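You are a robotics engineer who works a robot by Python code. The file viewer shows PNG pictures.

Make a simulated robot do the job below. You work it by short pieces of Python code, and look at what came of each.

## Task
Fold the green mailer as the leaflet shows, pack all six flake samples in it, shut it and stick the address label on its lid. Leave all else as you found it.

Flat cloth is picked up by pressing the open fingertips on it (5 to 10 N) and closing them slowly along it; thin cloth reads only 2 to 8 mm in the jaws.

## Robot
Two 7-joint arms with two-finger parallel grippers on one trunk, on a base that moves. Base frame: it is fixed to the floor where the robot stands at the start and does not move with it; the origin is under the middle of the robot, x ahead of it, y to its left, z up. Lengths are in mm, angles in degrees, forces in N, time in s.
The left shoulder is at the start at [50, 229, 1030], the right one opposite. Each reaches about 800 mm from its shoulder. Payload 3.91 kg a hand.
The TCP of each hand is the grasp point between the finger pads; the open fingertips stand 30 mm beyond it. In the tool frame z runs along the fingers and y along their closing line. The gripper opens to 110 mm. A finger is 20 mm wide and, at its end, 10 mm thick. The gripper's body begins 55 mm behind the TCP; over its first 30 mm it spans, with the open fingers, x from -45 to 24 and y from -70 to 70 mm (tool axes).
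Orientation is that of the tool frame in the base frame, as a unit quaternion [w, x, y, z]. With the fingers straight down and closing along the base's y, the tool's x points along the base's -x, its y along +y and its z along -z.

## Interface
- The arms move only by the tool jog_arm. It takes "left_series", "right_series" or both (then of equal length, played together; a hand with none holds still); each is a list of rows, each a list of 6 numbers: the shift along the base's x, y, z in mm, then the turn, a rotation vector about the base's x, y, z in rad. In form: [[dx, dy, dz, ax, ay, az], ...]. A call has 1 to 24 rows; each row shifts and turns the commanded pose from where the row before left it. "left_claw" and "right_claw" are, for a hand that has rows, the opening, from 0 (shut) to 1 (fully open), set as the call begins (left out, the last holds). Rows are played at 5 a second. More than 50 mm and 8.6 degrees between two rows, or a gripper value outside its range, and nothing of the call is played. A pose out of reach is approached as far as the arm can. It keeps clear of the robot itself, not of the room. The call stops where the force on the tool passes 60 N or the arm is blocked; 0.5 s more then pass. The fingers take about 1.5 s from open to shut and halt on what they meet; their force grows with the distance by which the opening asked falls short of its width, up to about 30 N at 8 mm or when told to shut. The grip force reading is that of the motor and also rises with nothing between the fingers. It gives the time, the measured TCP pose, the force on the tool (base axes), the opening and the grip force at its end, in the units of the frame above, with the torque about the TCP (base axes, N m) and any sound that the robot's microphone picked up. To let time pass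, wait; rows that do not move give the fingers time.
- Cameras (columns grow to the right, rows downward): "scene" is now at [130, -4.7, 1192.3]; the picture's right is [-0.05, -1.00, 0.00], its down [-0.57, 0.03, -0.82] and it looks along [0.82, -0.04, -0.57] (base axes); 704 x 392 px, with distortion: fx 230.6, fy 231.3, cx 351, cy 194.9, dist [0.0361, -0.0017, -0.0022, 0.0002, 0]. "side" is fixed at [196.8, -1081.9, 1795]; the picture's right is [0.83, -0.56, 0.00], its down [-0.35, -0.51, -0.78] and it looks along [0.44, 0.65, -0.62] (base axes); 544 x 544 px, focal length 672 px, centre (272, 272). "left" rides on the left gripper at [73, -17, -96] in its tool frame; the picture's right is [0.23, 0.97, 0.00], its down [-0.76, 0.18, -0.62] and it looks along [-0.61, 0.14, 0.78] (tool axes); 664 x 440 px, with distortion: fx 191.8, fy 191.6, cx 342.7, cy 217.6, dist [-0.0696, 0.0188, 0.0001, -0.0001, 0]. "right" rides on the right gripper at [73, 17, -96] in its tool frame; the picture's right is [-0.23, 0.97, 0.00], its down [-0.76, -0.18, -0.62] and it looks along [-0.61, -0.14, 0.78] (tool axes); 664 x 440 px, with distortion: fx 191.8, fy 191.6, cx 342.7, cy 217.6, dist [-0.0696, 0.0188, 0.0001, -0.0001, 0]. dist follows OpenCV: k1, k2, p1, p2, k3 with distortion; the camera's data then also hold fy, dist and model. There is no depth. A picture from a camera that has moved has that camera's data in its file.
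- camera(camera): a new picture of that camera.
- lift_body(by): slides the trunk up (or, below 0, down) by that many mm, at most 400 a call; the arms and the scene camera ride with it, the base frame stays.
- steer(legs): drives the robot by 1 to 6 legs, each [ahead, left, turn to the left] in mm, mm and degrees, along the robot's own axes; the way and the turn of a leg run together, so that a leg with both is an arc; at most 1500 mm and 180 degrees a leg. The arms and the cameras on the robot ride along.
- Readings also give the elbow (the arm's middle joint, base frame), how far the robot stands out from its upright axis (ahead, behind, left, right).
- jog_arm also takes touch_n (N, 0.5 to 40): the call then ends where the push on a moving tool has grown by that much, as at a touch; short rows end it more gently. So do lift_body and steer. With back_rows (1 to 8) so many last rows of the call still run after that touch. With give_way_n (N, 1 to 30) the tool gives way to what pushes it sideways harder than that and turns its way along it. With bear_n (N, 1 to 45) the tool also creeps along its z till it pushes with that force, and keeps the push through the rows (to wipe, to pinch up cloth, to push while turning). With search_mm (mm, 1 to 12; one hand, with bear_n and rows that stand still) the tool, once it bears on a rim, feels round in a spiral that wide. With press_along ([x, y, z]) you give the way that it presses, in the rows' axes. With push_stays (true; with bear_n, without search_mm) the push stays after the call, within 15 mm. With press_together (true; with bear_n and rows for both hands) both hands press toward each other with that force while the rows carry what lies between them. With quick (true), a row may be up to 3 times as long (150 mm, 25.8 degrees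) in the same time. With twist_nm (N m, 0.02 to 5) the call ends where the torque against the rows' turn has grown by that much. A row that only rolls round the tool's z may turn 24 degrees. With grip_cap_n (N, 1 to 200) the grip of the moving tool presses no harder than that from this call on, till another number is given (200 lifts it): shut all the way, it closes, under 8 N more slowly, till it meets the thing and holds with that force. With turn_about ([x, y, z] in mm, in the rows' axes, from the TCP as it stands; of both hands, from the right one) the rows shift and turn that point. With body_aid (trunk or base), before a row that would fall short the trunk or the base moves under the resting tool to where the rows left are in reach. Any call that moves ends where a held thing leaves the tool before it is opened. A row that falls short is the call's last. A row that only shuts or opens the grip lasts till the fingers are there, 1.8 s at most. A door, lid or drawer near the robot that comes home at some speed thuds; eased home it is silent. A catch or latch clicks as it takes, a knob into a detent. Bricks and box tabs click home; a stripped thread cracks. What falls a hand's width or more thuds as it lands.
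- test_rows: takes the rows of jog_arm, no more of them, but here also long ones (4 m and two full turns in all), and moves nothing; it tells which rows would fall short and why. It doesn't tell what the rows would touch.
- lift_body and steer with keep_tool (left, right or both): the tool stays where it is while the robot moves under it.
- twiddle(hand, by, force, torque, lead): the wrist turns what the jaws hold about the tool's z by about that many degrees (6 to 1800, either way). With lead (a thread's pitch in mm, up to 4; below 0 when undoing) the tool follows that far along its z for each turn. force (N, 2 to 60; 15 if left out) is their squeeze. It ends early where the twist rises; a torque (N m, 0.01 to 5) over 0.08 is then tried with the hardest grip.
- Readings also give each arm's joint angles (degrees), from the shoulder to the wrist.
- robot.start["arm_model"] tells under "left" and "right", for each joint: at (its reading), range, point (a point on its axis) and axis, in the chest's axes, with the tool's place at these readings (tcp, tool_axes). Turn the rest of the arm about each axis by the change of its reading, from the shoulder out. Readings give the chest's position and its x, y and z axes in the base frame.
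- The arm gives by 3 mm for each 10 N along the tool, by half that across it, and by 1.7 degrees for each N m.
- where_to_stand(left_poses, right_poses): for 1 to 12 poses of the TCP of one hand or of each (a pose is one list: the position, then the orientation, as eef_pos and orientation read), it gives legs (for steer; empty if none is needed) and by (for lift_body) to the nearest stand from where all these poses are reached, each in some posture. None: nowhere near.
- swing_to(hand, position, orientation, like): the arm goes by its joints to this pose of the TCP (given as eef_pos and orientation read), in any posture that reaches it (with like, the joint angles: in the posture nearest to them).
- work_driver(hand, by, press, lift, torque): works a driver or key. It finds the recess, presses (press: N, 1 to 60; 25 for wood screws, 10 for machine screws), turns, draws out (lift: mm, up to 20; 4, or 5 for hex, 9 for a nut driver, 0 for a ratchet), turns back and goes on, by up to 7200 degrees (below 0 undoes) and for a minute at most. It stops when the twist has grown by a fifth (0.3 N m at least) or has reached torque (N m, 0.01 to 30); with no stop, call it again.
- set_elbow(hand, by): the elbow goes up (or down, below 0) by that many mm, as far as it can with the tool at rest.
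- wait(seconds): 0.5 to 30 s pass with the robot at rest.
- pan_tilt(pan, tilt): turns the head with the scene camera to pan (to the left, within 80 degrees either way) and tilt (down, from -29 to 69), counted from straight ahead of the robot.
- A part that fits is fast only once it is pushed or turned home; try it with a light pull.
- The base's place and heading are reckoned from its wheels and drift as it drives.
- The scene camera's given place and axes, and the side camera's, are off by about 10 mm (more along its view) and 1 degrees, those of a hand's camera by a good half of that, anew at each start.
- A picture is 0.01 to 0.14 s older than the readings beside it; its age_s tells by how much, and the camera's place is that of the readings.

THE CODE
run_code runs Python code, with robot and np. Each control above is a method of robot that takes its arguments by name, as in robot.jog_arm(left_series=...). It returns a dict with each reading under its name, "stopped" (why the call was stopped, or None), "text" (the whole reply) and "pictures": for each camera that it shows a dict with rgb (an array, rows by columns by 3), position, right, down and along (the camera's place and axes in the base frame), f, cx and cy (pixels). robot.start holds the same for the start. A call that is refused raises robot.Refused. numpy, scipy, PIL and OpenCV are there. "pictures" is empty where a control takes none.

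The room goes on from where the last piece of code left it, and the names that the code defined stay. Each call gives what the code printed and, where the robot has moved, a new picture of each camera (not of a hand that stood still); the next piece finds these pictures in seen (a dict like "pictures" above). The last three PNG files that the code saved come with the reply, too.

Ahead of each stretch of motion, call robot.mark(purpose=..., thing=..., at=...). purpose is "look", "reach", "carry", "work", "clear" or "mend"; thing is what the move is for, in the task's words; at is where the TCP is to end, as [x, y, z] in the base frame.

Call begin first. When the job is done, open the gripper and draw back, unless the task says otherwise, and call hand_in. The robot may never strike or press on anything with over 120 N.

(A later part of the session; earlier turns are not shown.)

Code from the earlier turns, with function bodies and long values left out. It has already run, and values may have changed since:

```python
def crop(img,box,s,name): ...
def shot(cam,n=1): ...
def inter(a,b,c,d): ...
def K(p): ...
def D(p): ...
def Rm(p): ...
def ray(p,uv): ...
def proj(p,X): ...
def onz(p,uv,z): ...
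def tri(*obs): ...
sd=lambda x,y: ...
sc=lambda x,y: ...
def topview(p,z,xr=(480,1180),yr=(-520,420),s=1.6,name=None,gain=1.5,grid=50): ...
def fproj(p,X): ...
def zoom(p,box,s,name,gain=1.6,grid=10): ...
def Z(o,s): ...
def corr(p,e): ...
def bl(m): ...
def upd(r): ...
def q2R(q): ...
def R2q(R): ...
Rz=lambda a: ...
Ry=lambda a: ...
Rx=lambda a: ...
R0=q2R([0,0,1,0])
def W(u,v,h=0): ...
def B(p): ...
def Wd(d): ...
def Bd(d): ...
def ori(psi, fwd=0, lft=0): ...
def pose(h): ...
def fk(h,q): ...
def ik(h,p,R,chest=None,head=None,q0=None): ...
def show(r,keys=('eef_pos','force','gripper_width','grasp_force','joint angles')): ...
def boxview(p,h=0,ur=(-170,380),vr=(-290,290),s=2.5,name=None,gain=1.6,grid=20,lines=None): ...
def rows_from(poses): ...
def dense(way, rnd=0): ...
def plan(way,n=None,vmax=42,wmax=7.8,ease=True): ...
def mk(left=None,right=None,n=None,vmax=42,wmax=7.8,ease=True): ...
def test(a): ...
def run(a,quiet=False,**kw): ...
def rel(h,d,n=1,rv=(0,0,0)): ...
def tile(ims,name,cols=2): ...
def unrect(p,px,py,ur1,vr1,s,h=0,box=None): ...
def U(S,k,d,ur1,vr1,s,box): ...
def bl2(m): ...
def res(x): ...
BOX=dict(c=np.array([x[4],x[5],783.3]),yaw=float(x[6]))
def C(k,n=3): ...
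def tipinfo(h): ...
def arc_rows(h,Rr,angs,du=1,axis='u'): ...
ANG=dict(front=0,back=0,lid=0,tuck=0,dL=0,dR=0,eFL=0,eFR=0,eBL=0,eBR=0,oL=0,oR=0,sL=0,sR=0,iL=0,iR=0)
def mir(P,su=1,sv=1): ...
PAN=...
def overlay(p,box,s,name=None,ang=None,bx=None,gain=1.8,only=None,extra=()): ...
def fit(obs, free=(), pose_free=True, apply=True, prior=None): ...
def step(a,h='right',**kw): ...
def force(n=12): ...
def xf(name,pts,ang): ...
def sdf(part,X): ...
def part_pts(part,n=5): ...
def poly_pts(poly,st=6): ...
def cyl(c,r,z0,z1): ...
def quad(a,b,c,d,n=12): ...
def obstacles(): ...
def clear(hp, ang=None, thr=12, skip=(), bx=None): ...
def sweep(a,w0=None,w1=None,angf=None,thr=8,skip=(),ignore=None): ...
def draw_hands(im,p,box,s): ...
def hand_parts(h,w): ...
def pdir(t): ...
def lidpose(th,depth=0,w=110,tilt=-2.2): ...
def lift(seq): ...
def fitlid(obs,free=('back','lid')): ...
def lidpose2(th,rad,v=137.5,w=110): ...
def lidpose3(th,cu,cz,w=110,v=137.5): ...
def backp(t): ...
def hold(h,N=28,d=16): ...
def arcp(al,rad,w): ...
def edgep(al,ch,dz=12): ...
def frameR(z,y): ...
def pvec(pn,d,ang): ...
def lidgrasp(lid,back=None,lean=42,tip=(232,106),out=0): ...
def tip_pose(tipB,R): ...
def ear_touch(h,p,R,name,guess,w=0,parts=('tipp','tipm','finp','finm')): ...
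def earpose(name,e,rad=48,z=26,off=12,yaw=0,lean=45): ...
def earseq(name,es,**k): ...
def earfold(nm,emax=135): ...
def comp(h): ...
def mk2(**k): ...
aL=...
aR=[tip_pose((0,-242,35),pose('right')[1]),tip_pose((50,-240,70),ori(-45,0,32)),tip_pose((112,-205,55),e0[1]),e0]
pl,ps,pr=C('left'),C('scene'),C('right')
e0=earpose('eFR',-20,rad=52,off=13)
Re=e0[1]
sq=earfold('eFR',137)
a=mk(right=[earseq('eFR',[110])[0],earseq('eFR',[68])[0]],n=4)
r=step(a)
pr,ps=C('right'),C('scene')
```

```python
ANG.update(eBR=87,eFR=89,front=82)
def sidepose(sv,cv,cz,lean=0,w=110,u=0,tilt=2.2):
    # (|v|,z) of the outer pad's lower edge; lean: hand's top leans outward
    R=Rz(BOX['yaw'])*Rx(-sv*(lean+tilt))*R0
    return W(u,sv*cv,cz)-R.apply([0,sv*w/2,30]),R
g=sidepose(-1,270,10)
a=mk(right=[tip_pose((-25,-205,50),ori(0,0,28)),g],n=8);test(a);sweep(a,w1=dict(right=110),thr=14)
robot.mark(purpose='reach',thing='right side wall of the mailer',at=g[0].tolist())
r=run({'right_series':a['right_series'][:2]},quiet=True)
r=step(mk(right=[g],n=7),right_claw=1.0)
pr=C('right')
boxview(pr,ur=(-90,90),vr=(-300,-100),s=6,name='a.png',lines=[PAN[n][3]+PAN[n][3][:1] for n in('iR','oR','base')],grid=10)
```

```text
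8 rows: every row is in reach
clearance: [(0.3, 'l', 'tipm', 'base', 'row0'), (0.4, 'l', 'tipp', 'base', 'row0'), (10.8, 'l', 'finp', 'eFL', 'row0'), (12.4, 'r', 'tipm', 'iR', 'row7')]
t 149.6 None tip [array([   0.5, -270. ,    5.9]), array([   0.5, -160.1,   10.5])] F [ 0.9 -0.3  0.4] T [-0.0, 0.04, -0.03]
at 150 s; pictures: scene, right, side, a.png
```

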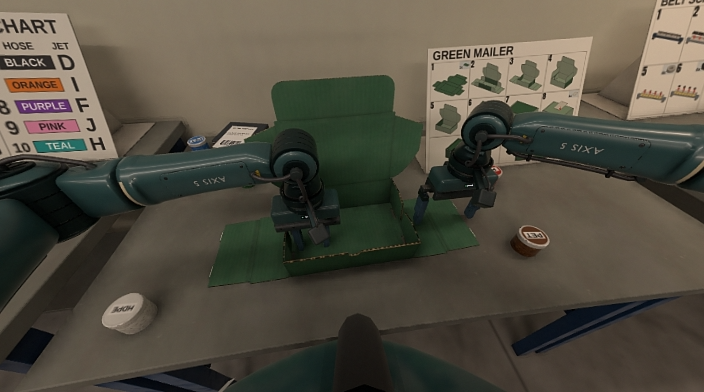

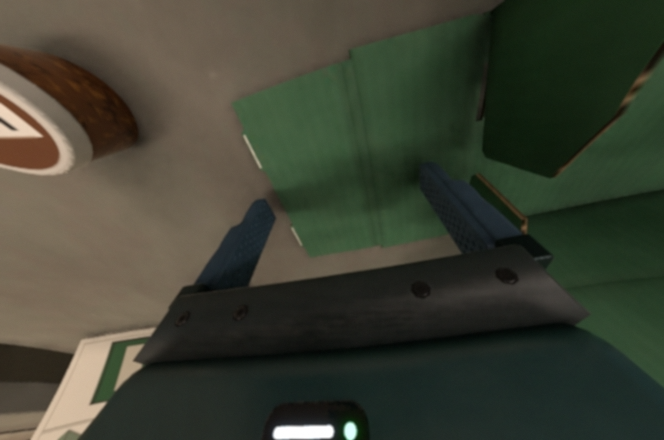

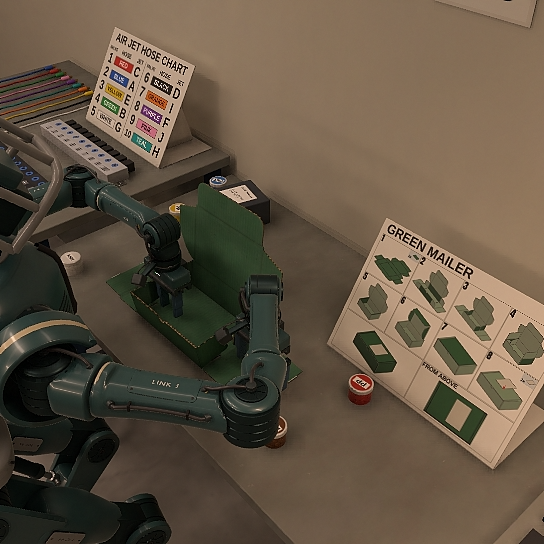

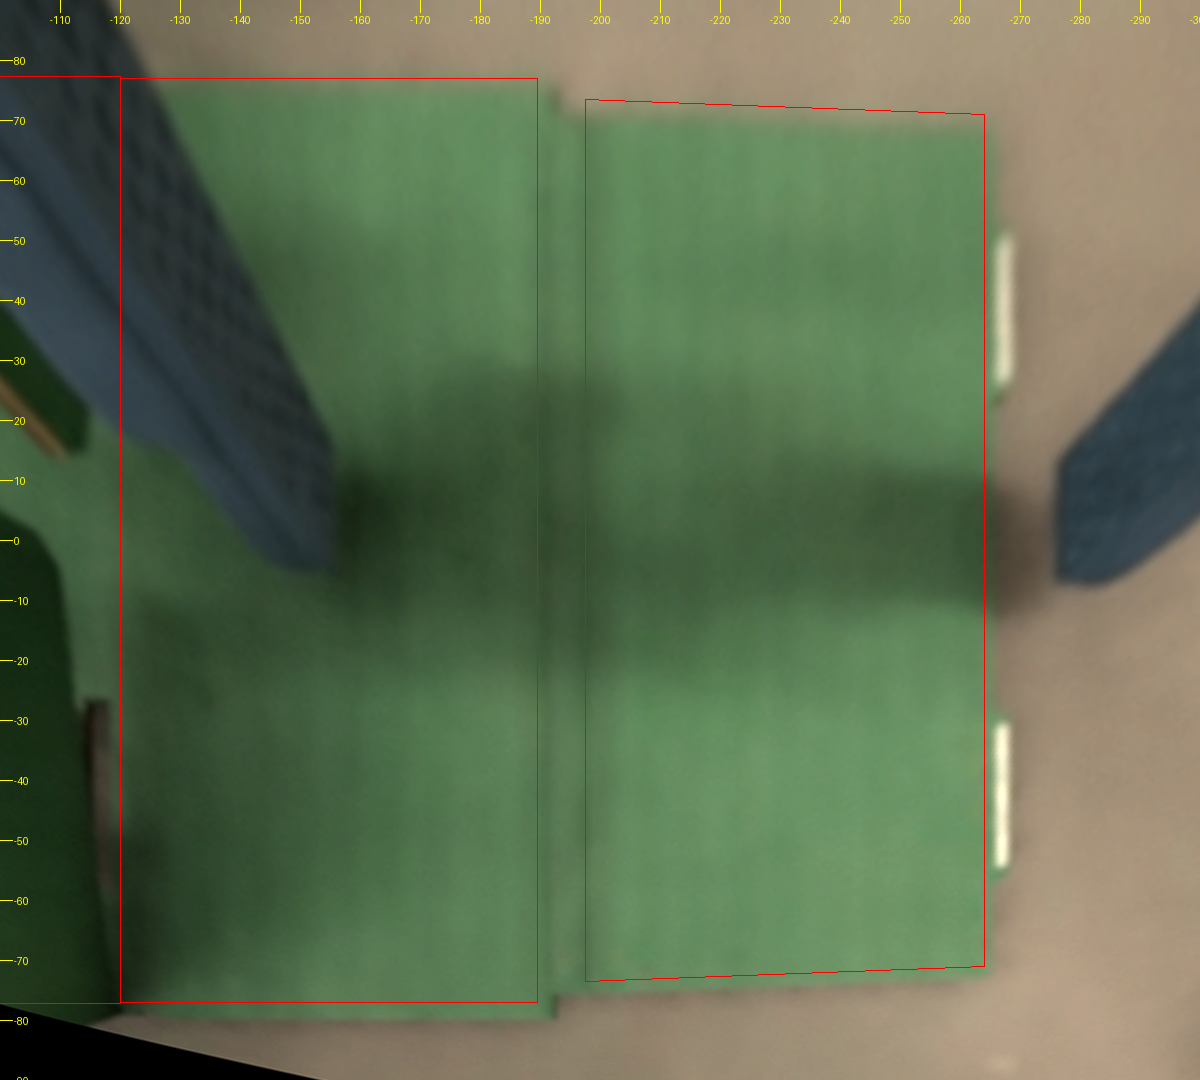

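```python
BOX['c']=W(-1,-1,0);BOX['yaw']-=0.25
def sarc(sv,al,rad,**k): return sidepose(sv,120+rad*np.cos(np.radians(al)),-1.2+rad*np.sin(np.radians(al)),**k)
def sdir(sv,t): return list(map(float,Wd([0,-sv*np.cos(np.radians(t)),-np.sin(np.radians(t))])))
def hookside(h,sv):
    z=min(t[2] for t in tipinfo(h))
    a=rel(h,(0,0,-(z+1.5)),3);a[h+'_series']+=rel(h,(0,0,-1.5),3)[h+'_series']
    r=step(a,h,touch_n=5)
    r=step(rel(h,(0,0,0),3),h,bear_n=2.5)
    r=step(rel(h,(0,-sv*3,0),5),h,bear_n=9,press_along=sdir(sv,0))
    angs=np.r_[0,.7,2,4,np.linspace(7,48,14)]
    r=step({h+'_series':rows_from([sarc(sv,t,143) for t in angs])},h,bear_n=9,press_along=sdir(sv,20))
    tp=tipinfo(h)[0 if sv<0 else 1];print('chord',np.hypot(abs(tp[1])-120,tp[2]+1.2),np.degrees(np.arctan2(tp[2]+1.2,abs(tp[1])-120)))
robot.mark(purpose='work',thing='right side wall of the mailer (fold up)',at=sarc(-1,95,130)[0].tolist())
hookside('right',-1)
pr,ps=C('right'),C('scene');an=dict(oR=38,sR=10,iR=10)
overlay(ps,(330,120,500,290),6,'a.png',an);overlay(pr,(100,0,664,310),2.6,'b.png',an)
```

```text
t 151.0 None tip [array([   3.1, -268.1,   -1.1]), array([   2.4, -158.2,    3.5])] F [-0.3 -1.  -0.6] T [0.01, -0.03, 0.0]
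t 151.9 None tip [array([   2.8, -267.4,   -2.5]), array([   2.5, -157.5,    2.1])] F [-0.2  0.3  2.6] T [-0.17, 0.03, -0.04]
t 153.1 None tip [array([   2. , -262.1,   -3.3]), array([   2. , -152.1,   -0.2])] F [ 0.8 -7.9  3.7] T [-0.37, -0.0, 0.02]
t 157.0 None tip [array([   2.9, -188.2,   93.8]), array([  2.2, -78.3,  98.2])] F [ 0.6  0.3 -0.1] T [-0.0, -0.01, -0.01]
chord 116.97390963046689 54.31872591976104
at 157 s; pictures: scene, right, side, a.png, b.png
```

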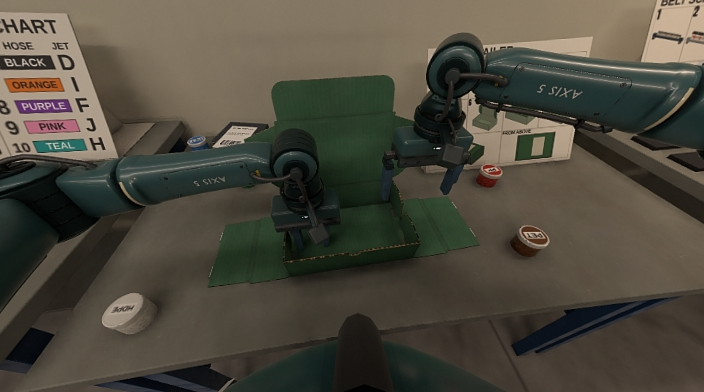

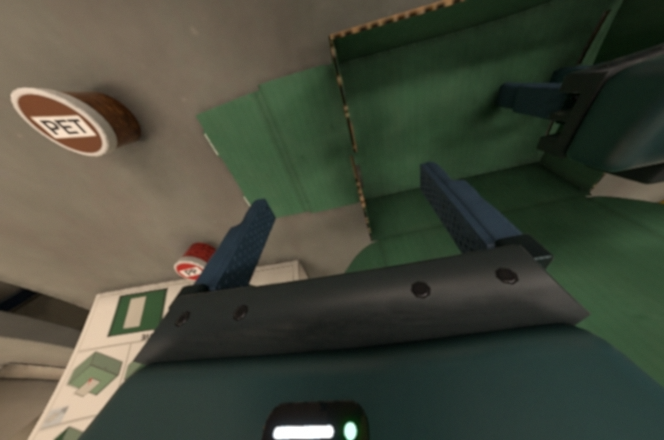

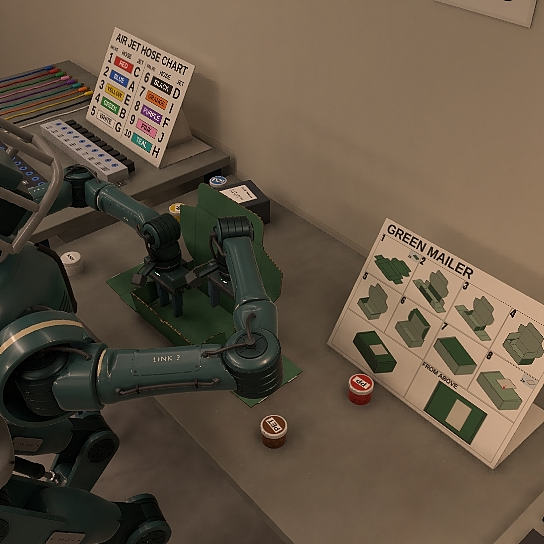

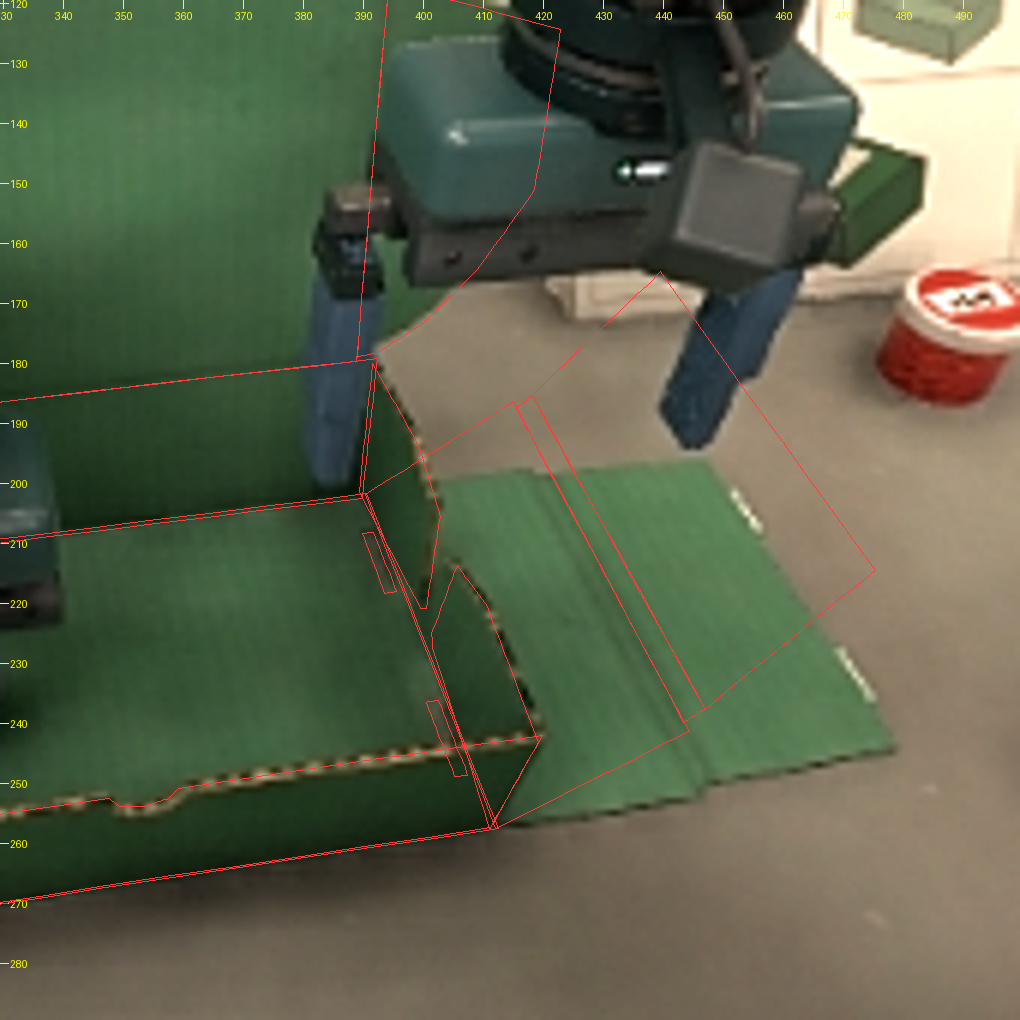

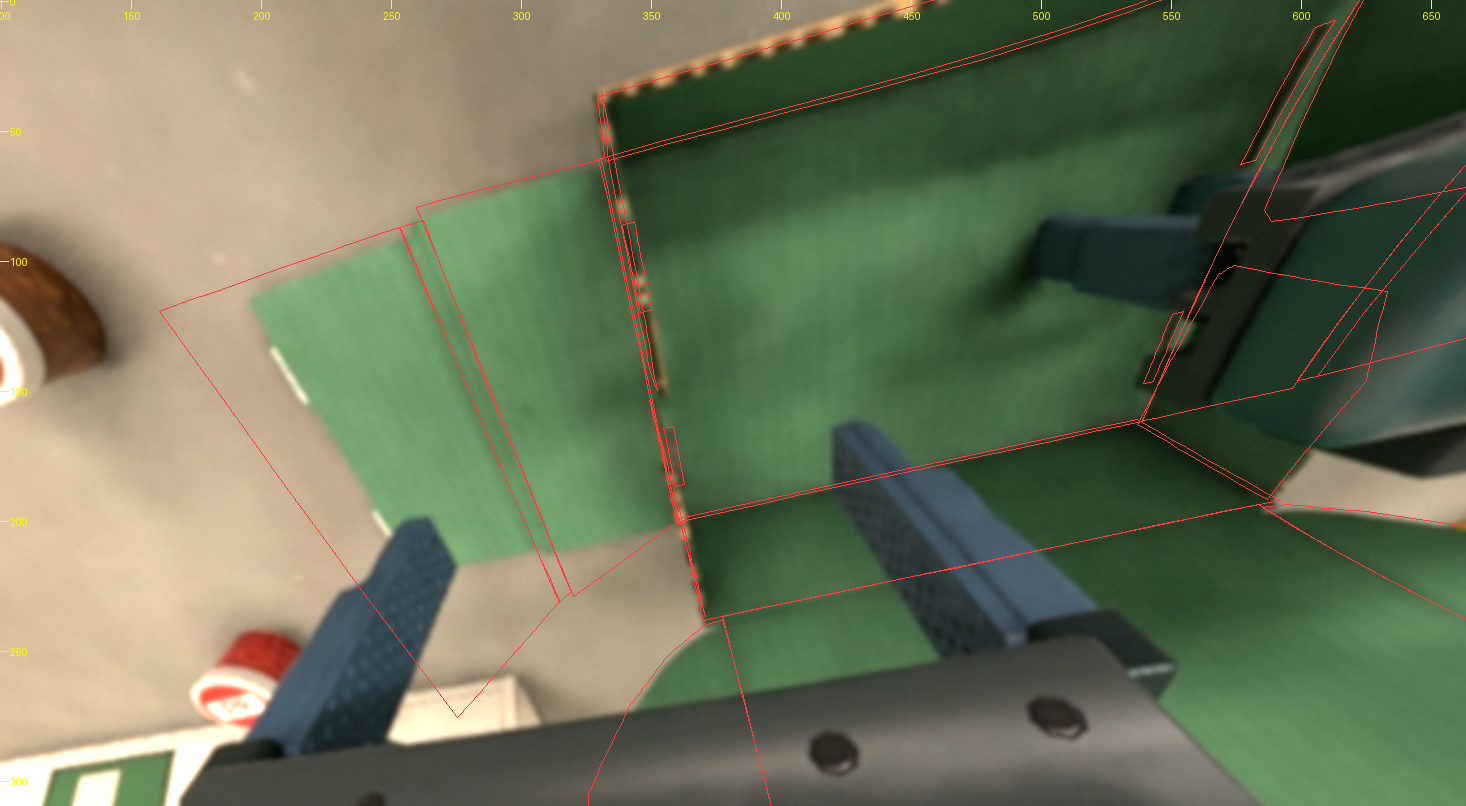

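```python
def spinep(sv,ph,rad=73,**k): return sidepose(sv,190+rad*np.cos(np.radians(ph)),-1.2+rad*np.sin(np.radians(ph)),**k)
def chord(h,sv):
    tp=tipinfo(h)[0 if sv<0 else 1];c=np.hypot(abs(tp[1])-120,tp[2]+1.2),np.degrees(np.arctan2(tp[2]+1.2,abs(tp[1])-120));print('  chord %.1f ang %.1f'%c,' about spine r %.1f'%np.hypot(abs(tp[1])-190,tp[2]+1.2));return c
def hookside(h,sv):
    z=min(t[2] for t in tipinfo(h))
    r=step(rel(h,(0,0,-(z+1.5)),3),h,touch_n=5) if z>0 else None
    r=step(rel(h,(0,0,0),4),h,bear_n=2.5)
    r=step(rel(h,(0,-sv*3,0),5),h,bear_n=9,press_along=sdir(sv,0))
    for angs in([0,1.5,4,8,12,17,22],np.linspace(22,52,7)):
        r=step({h+'_series':rows_from([spinep(sv,t) for t in angs])},h,bear_n=8 if angs[0]==0 else 6,press_along=sdir(sv,np.mean(angs)));chord(h,sv)
        if np.linalg.norm(r[h+'_force'])<1.8: return False
    return True
robot.mark(purpose='mend',thing='right side wall of the mailer (hook its edge again)',at=sidepose(-1,269,-3)[0].tolist())
a=mk(right=[sidepose(-1,250,75),sidepose(-1,269,40),sidepose(-1,269,5)],n=6);sweep(a,thr=8)
r=step(a)
robot.mark(purpose='work',thing='right side wall of the mailer (fold up)',at=sarc(-1,85,124)[0].tolist())
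ok=hookside('right',-1)
pr,ps=C('right'),C('scene');an=dict(oR=3,sR=25,iR=25)
overlay(ps,(330,120,500,290),6,'a.png',an);overlay(pr,(100,0,664,310),2.6,'b.png',an)
```

```text
clearance: [(0.3, 'l', 'tipm', 'base', 'row0'), (0.4, 'l', 'tipp', 'base', 'row0'), (8.0, 'r', 'tipm', 'iR', 'row6')]
t 158.6 None tip [array([   0.5, -269.2,    4.4]), array([  -0.2, -159.3,    8.8])] F [-0.8 -0.4  0.3] T [-0.01, 0.04, 0.0]
t 159.6 None tip [array([   0.5, -269.3,   -1.1]), array([   0. , -159.4,    3.5])] F [-0.1  0.2 -0.5] T [-0.01, 0.01, -0.01]
t 160.8 None tip [array([   1.2, -268.6,   -2.7]), array([   0.7, -158.8,    1.1])] F [-0.7  1.2  2.9] T [-0.17, 0.03, -0.04]
t 162.0 None tip [array([   0.6, -263.6,   -3.9]), array([   0.1, -153.6,   -1.1])] F [-0.2 -8.6  3.2] T [-0.37, 0.01, 0.03]
t 163.6 None tip [array([   0.3, -258. ,   22.9]), array([  -0. , -148. ,   25.7])] F [ 0.5 -7.9  0.5] T [-0.33, 0.03, 0.01]
  chord 140.1 ang 9.9  about spine r 72.1
t 165.2 None tip [array([   1.6, -234.1,   57.1]), array([   1.1, -124.2,   60.2])] F [-0.4 -4.1  2.7] T [-0.21, 0.03, -0.05]
  chord 128.2 ang 27.0  about spine r 73.1
at 165 s; pictures: scene, right, side, a.png, b.png
```

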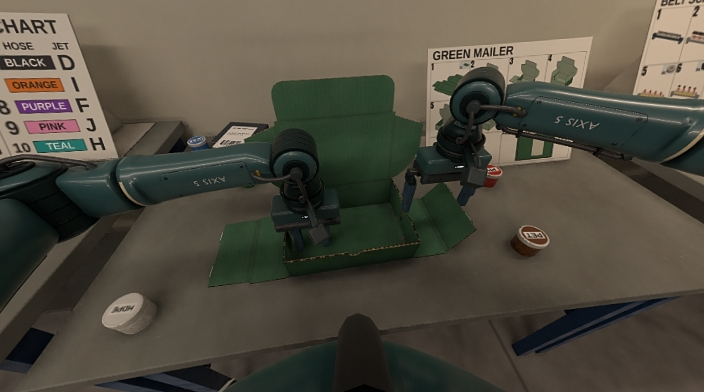

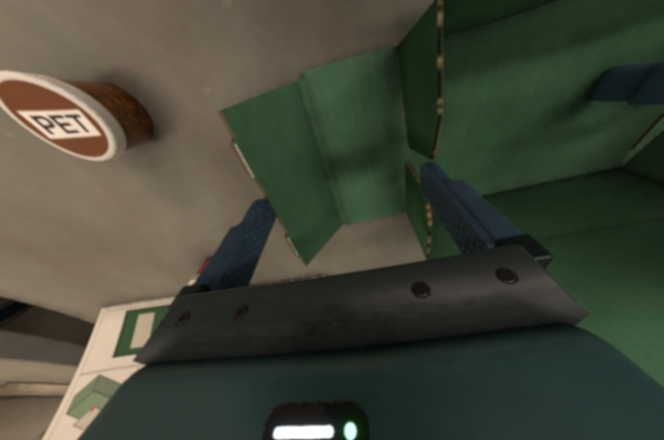

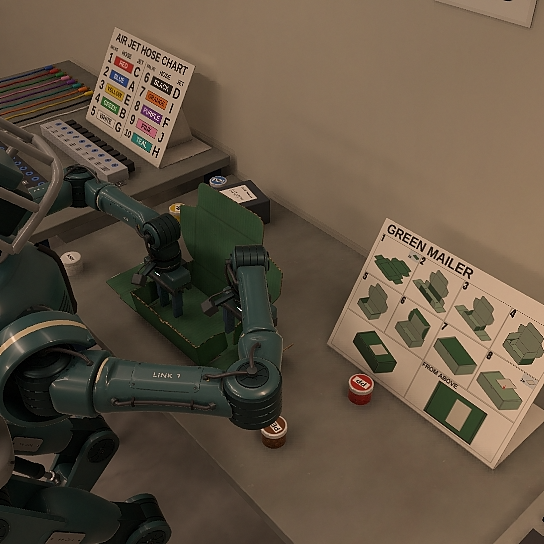

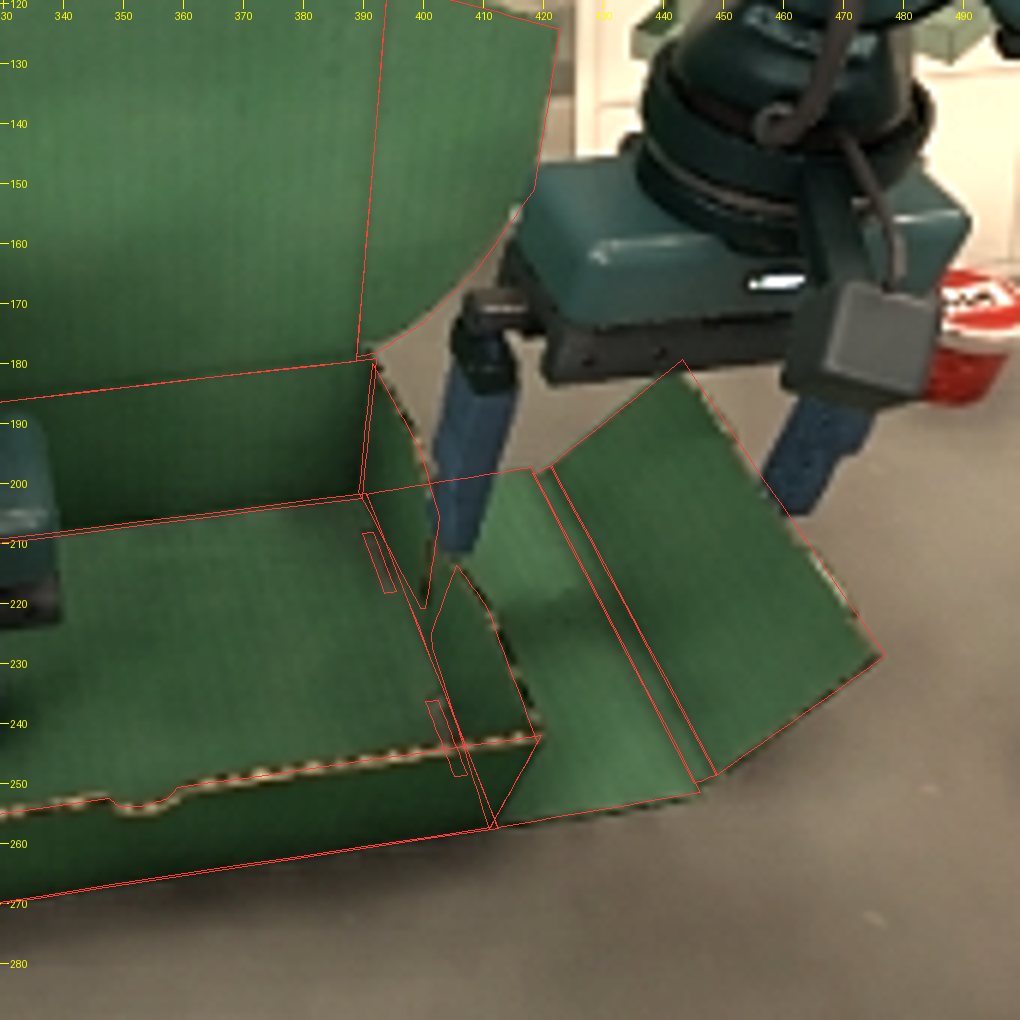

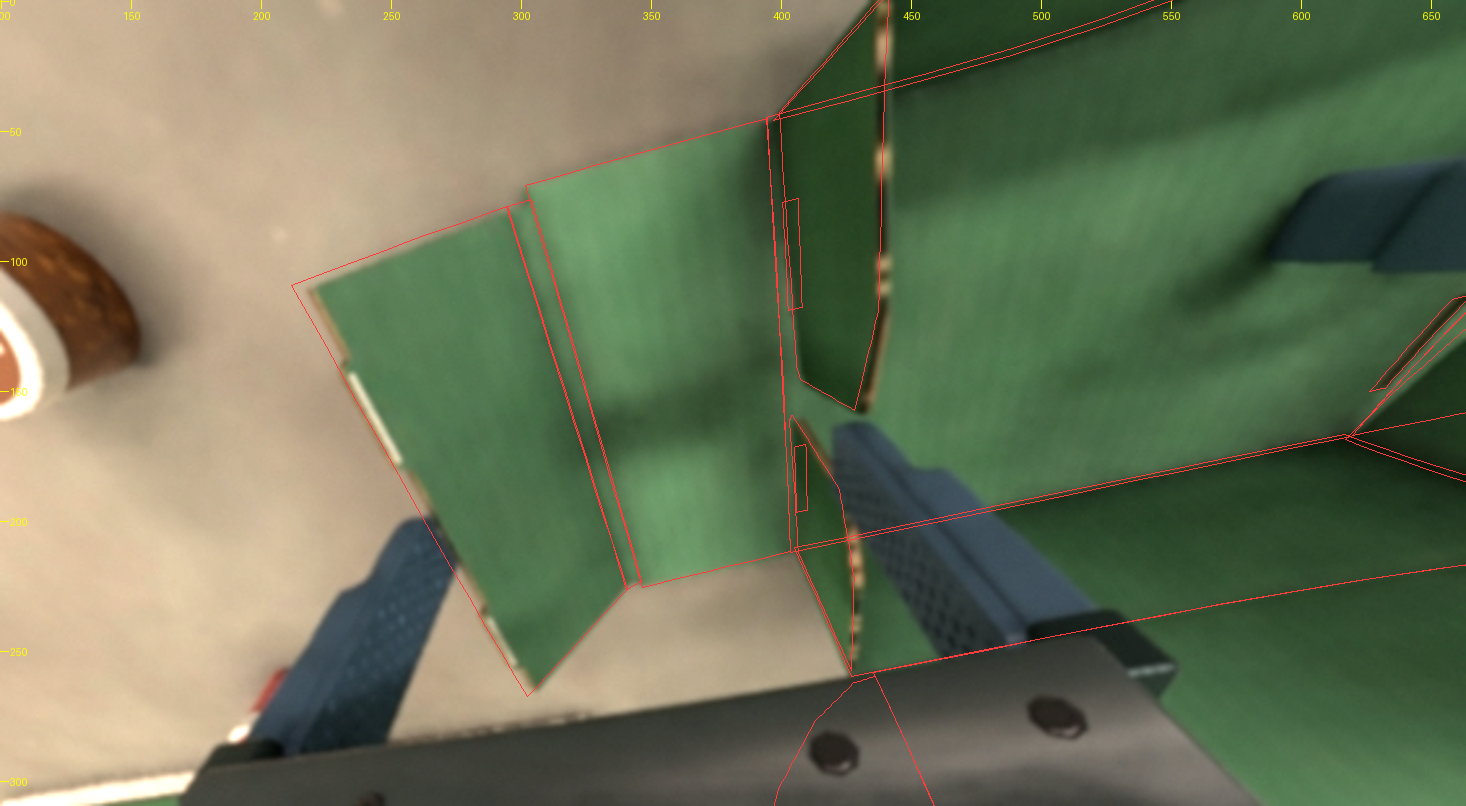

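```python
pS=C('side');pC=C('scene');pL=C('left');pR=C('right')
tile([zoom(pL,(0,0,664,440),1.2,None,1.6,50),zoom(pR,(0,0,664,440),1.2,None,1.6,50)],'a.png')
zoom(pC,(230,60,480,260),4,'b.png',1.6,20)
zoom(pS,(150,170,400,400),4,'c.png',1.6,20)
```

```text
at 165 s; pictures: a.png, b.png, c.png
```

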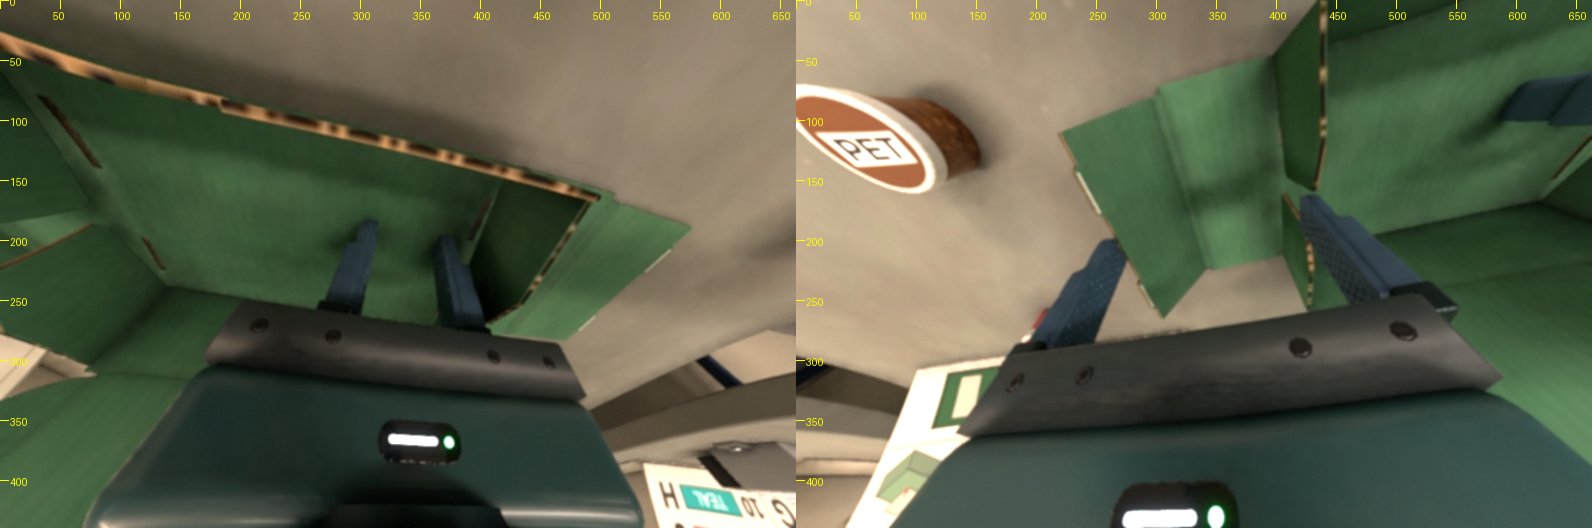

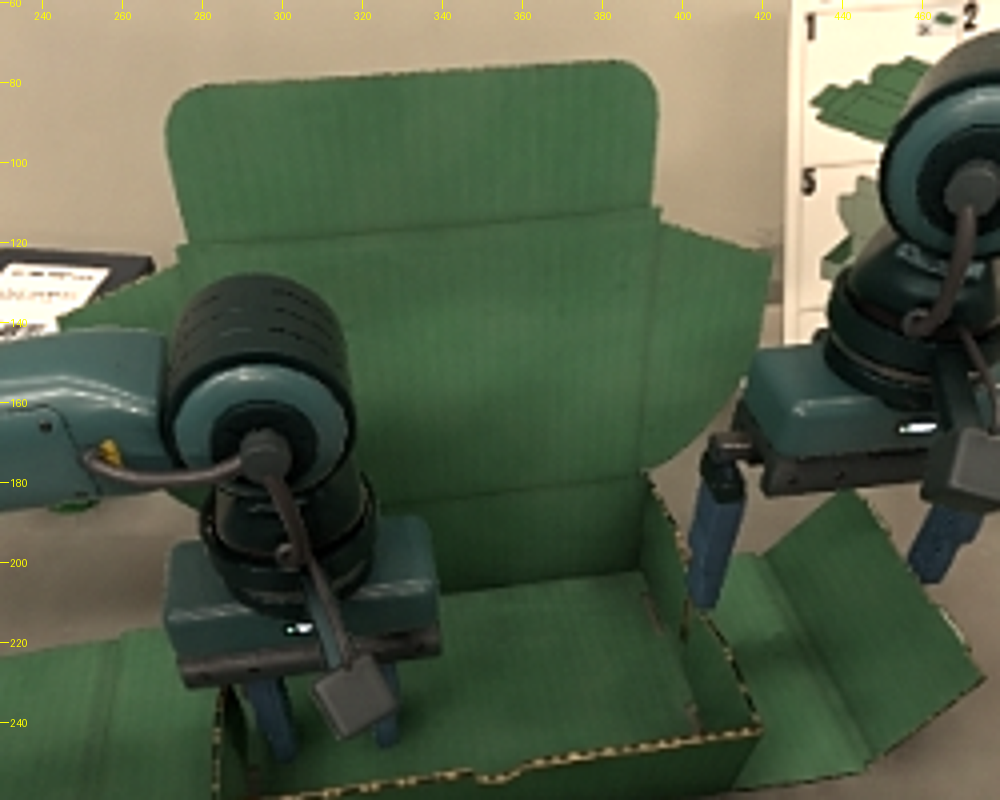

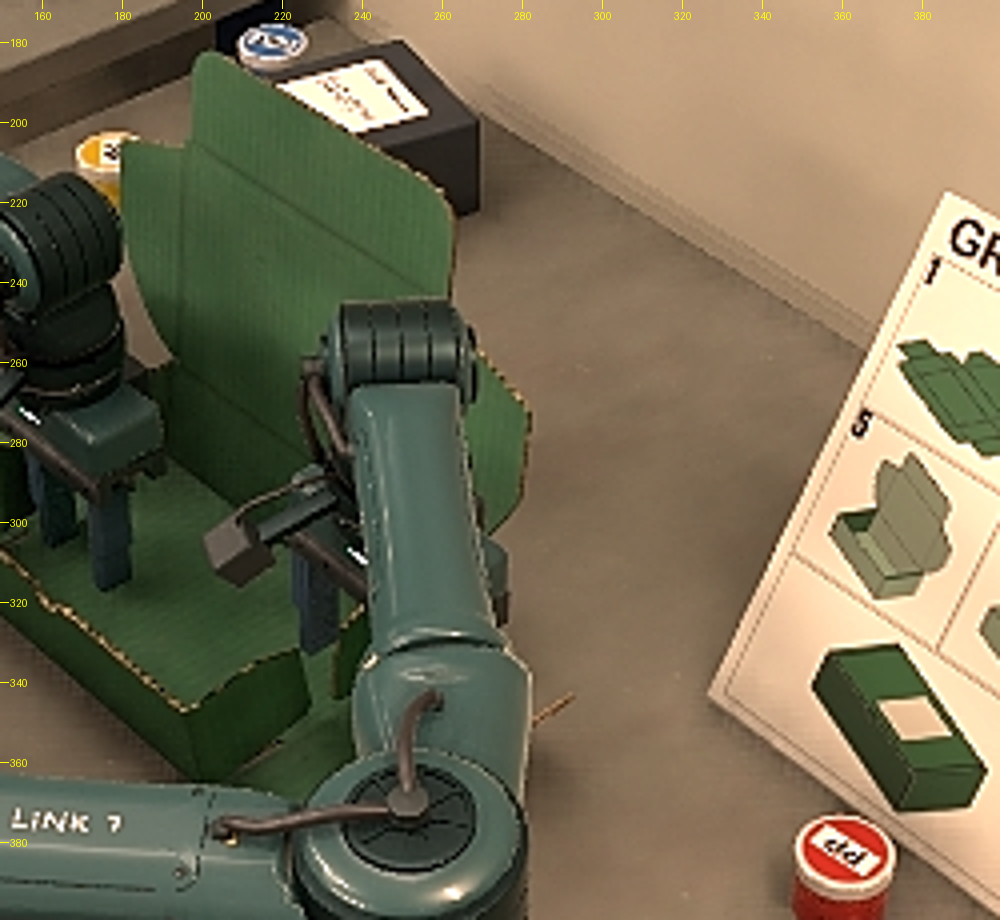

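```python
robot.mark(purpose='work',thing='right side wall of the mailer',at=list(map(float,sarc(-1,85,123)[0])))
c=chord('right',-1)
als=[c[1],31,36,42,48,54,60];rads=[c[0],127,126,125.5,125,124.5,124]
a={'right_series':rows_from([sarc(-1,al,r) for al,r in zip(als,rads)])}
test(a)
r=step(a);chord('right',-1);print(Bd(r['left_force']))
pR=C('right');pL=C('left')
tile([zoom(pL,(0,0,664,440),1.2,None,1.6,50),zoom(pR,(0,0,664,440),1.2,None,1.6,50)],'a.png')
```

```text
chord 128.2 ang 27.0  about spine r 73.1
6 rows: every row is in reach
t 166.8 None tip [array([  -0.1, -180. ,  102.7]), array([ -0.8, -70.1, 107.1])] F [ 0.1  0.2 -0.1] T [0.01, 0.01, 0.02]
  chord 120.0 ang 60.0  about spine r 104.4
[-1.9  5.2 25.1]
at 167 s; pictures: scene, right, side, a.png
```

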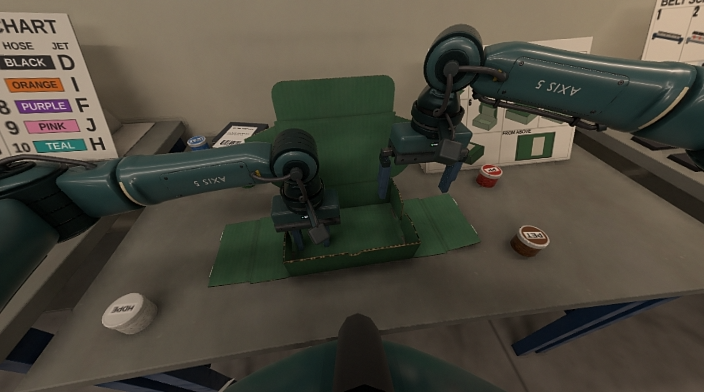

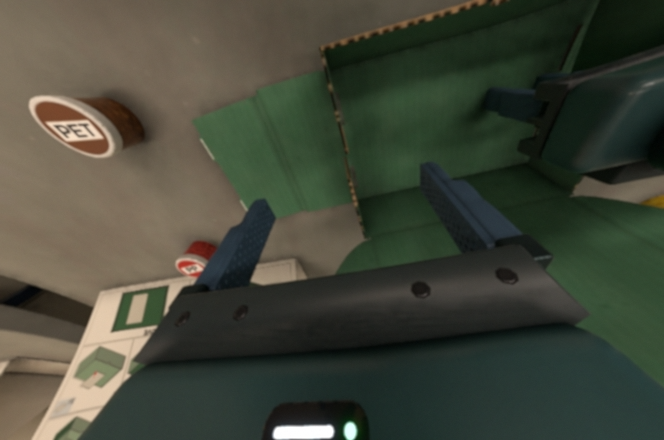

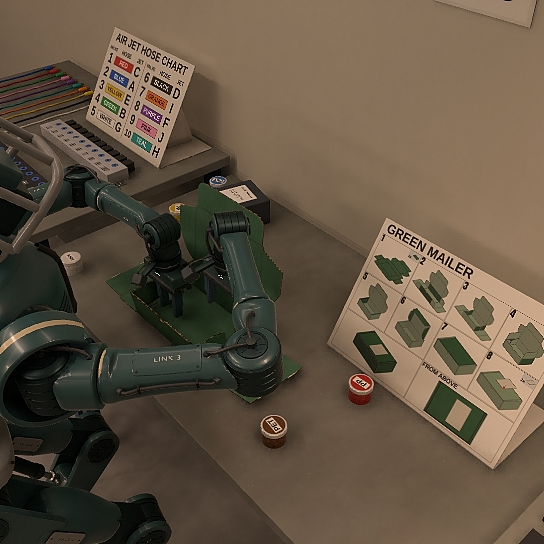

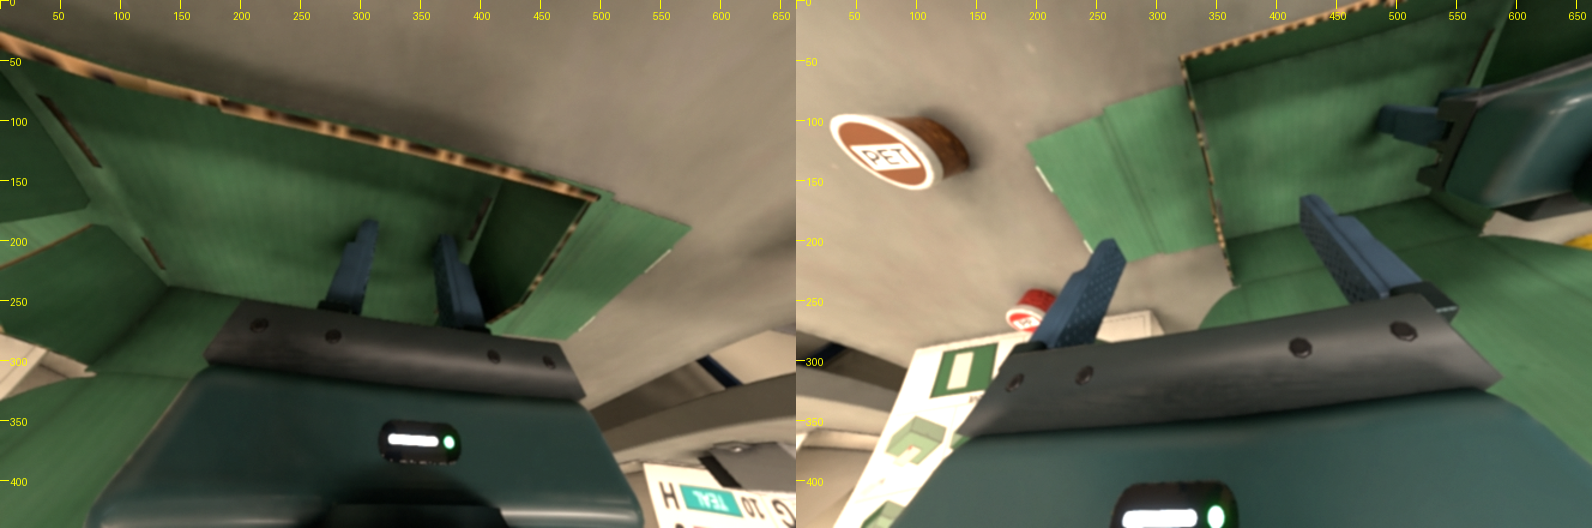

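```python
pC=C('scene');pS=C('side')
tile([overlay(pR,(170,40,400,260),4,None,dict(sR=12,iR=12),only=['oR','sR','iR','eFR','eBR']),overlay(pC,(390,170,500,280),8,None,dict(sR=12,iR=12),only=['oR','sR','iR','eFR','eBR'])],'a.png')
tile([zoom(pR,(170,40,400,260),4,None,1.8),zoom(pC,(390,170,500,280),8,None,1.8)],'b.png')
overlay(pS,(200,330,320,420),8,'c.png',dict(sR=12,iR=12),only=['oR','sR','iR'])
```

```text
at 167 s; pictures: a.png, b.png, c.png
```

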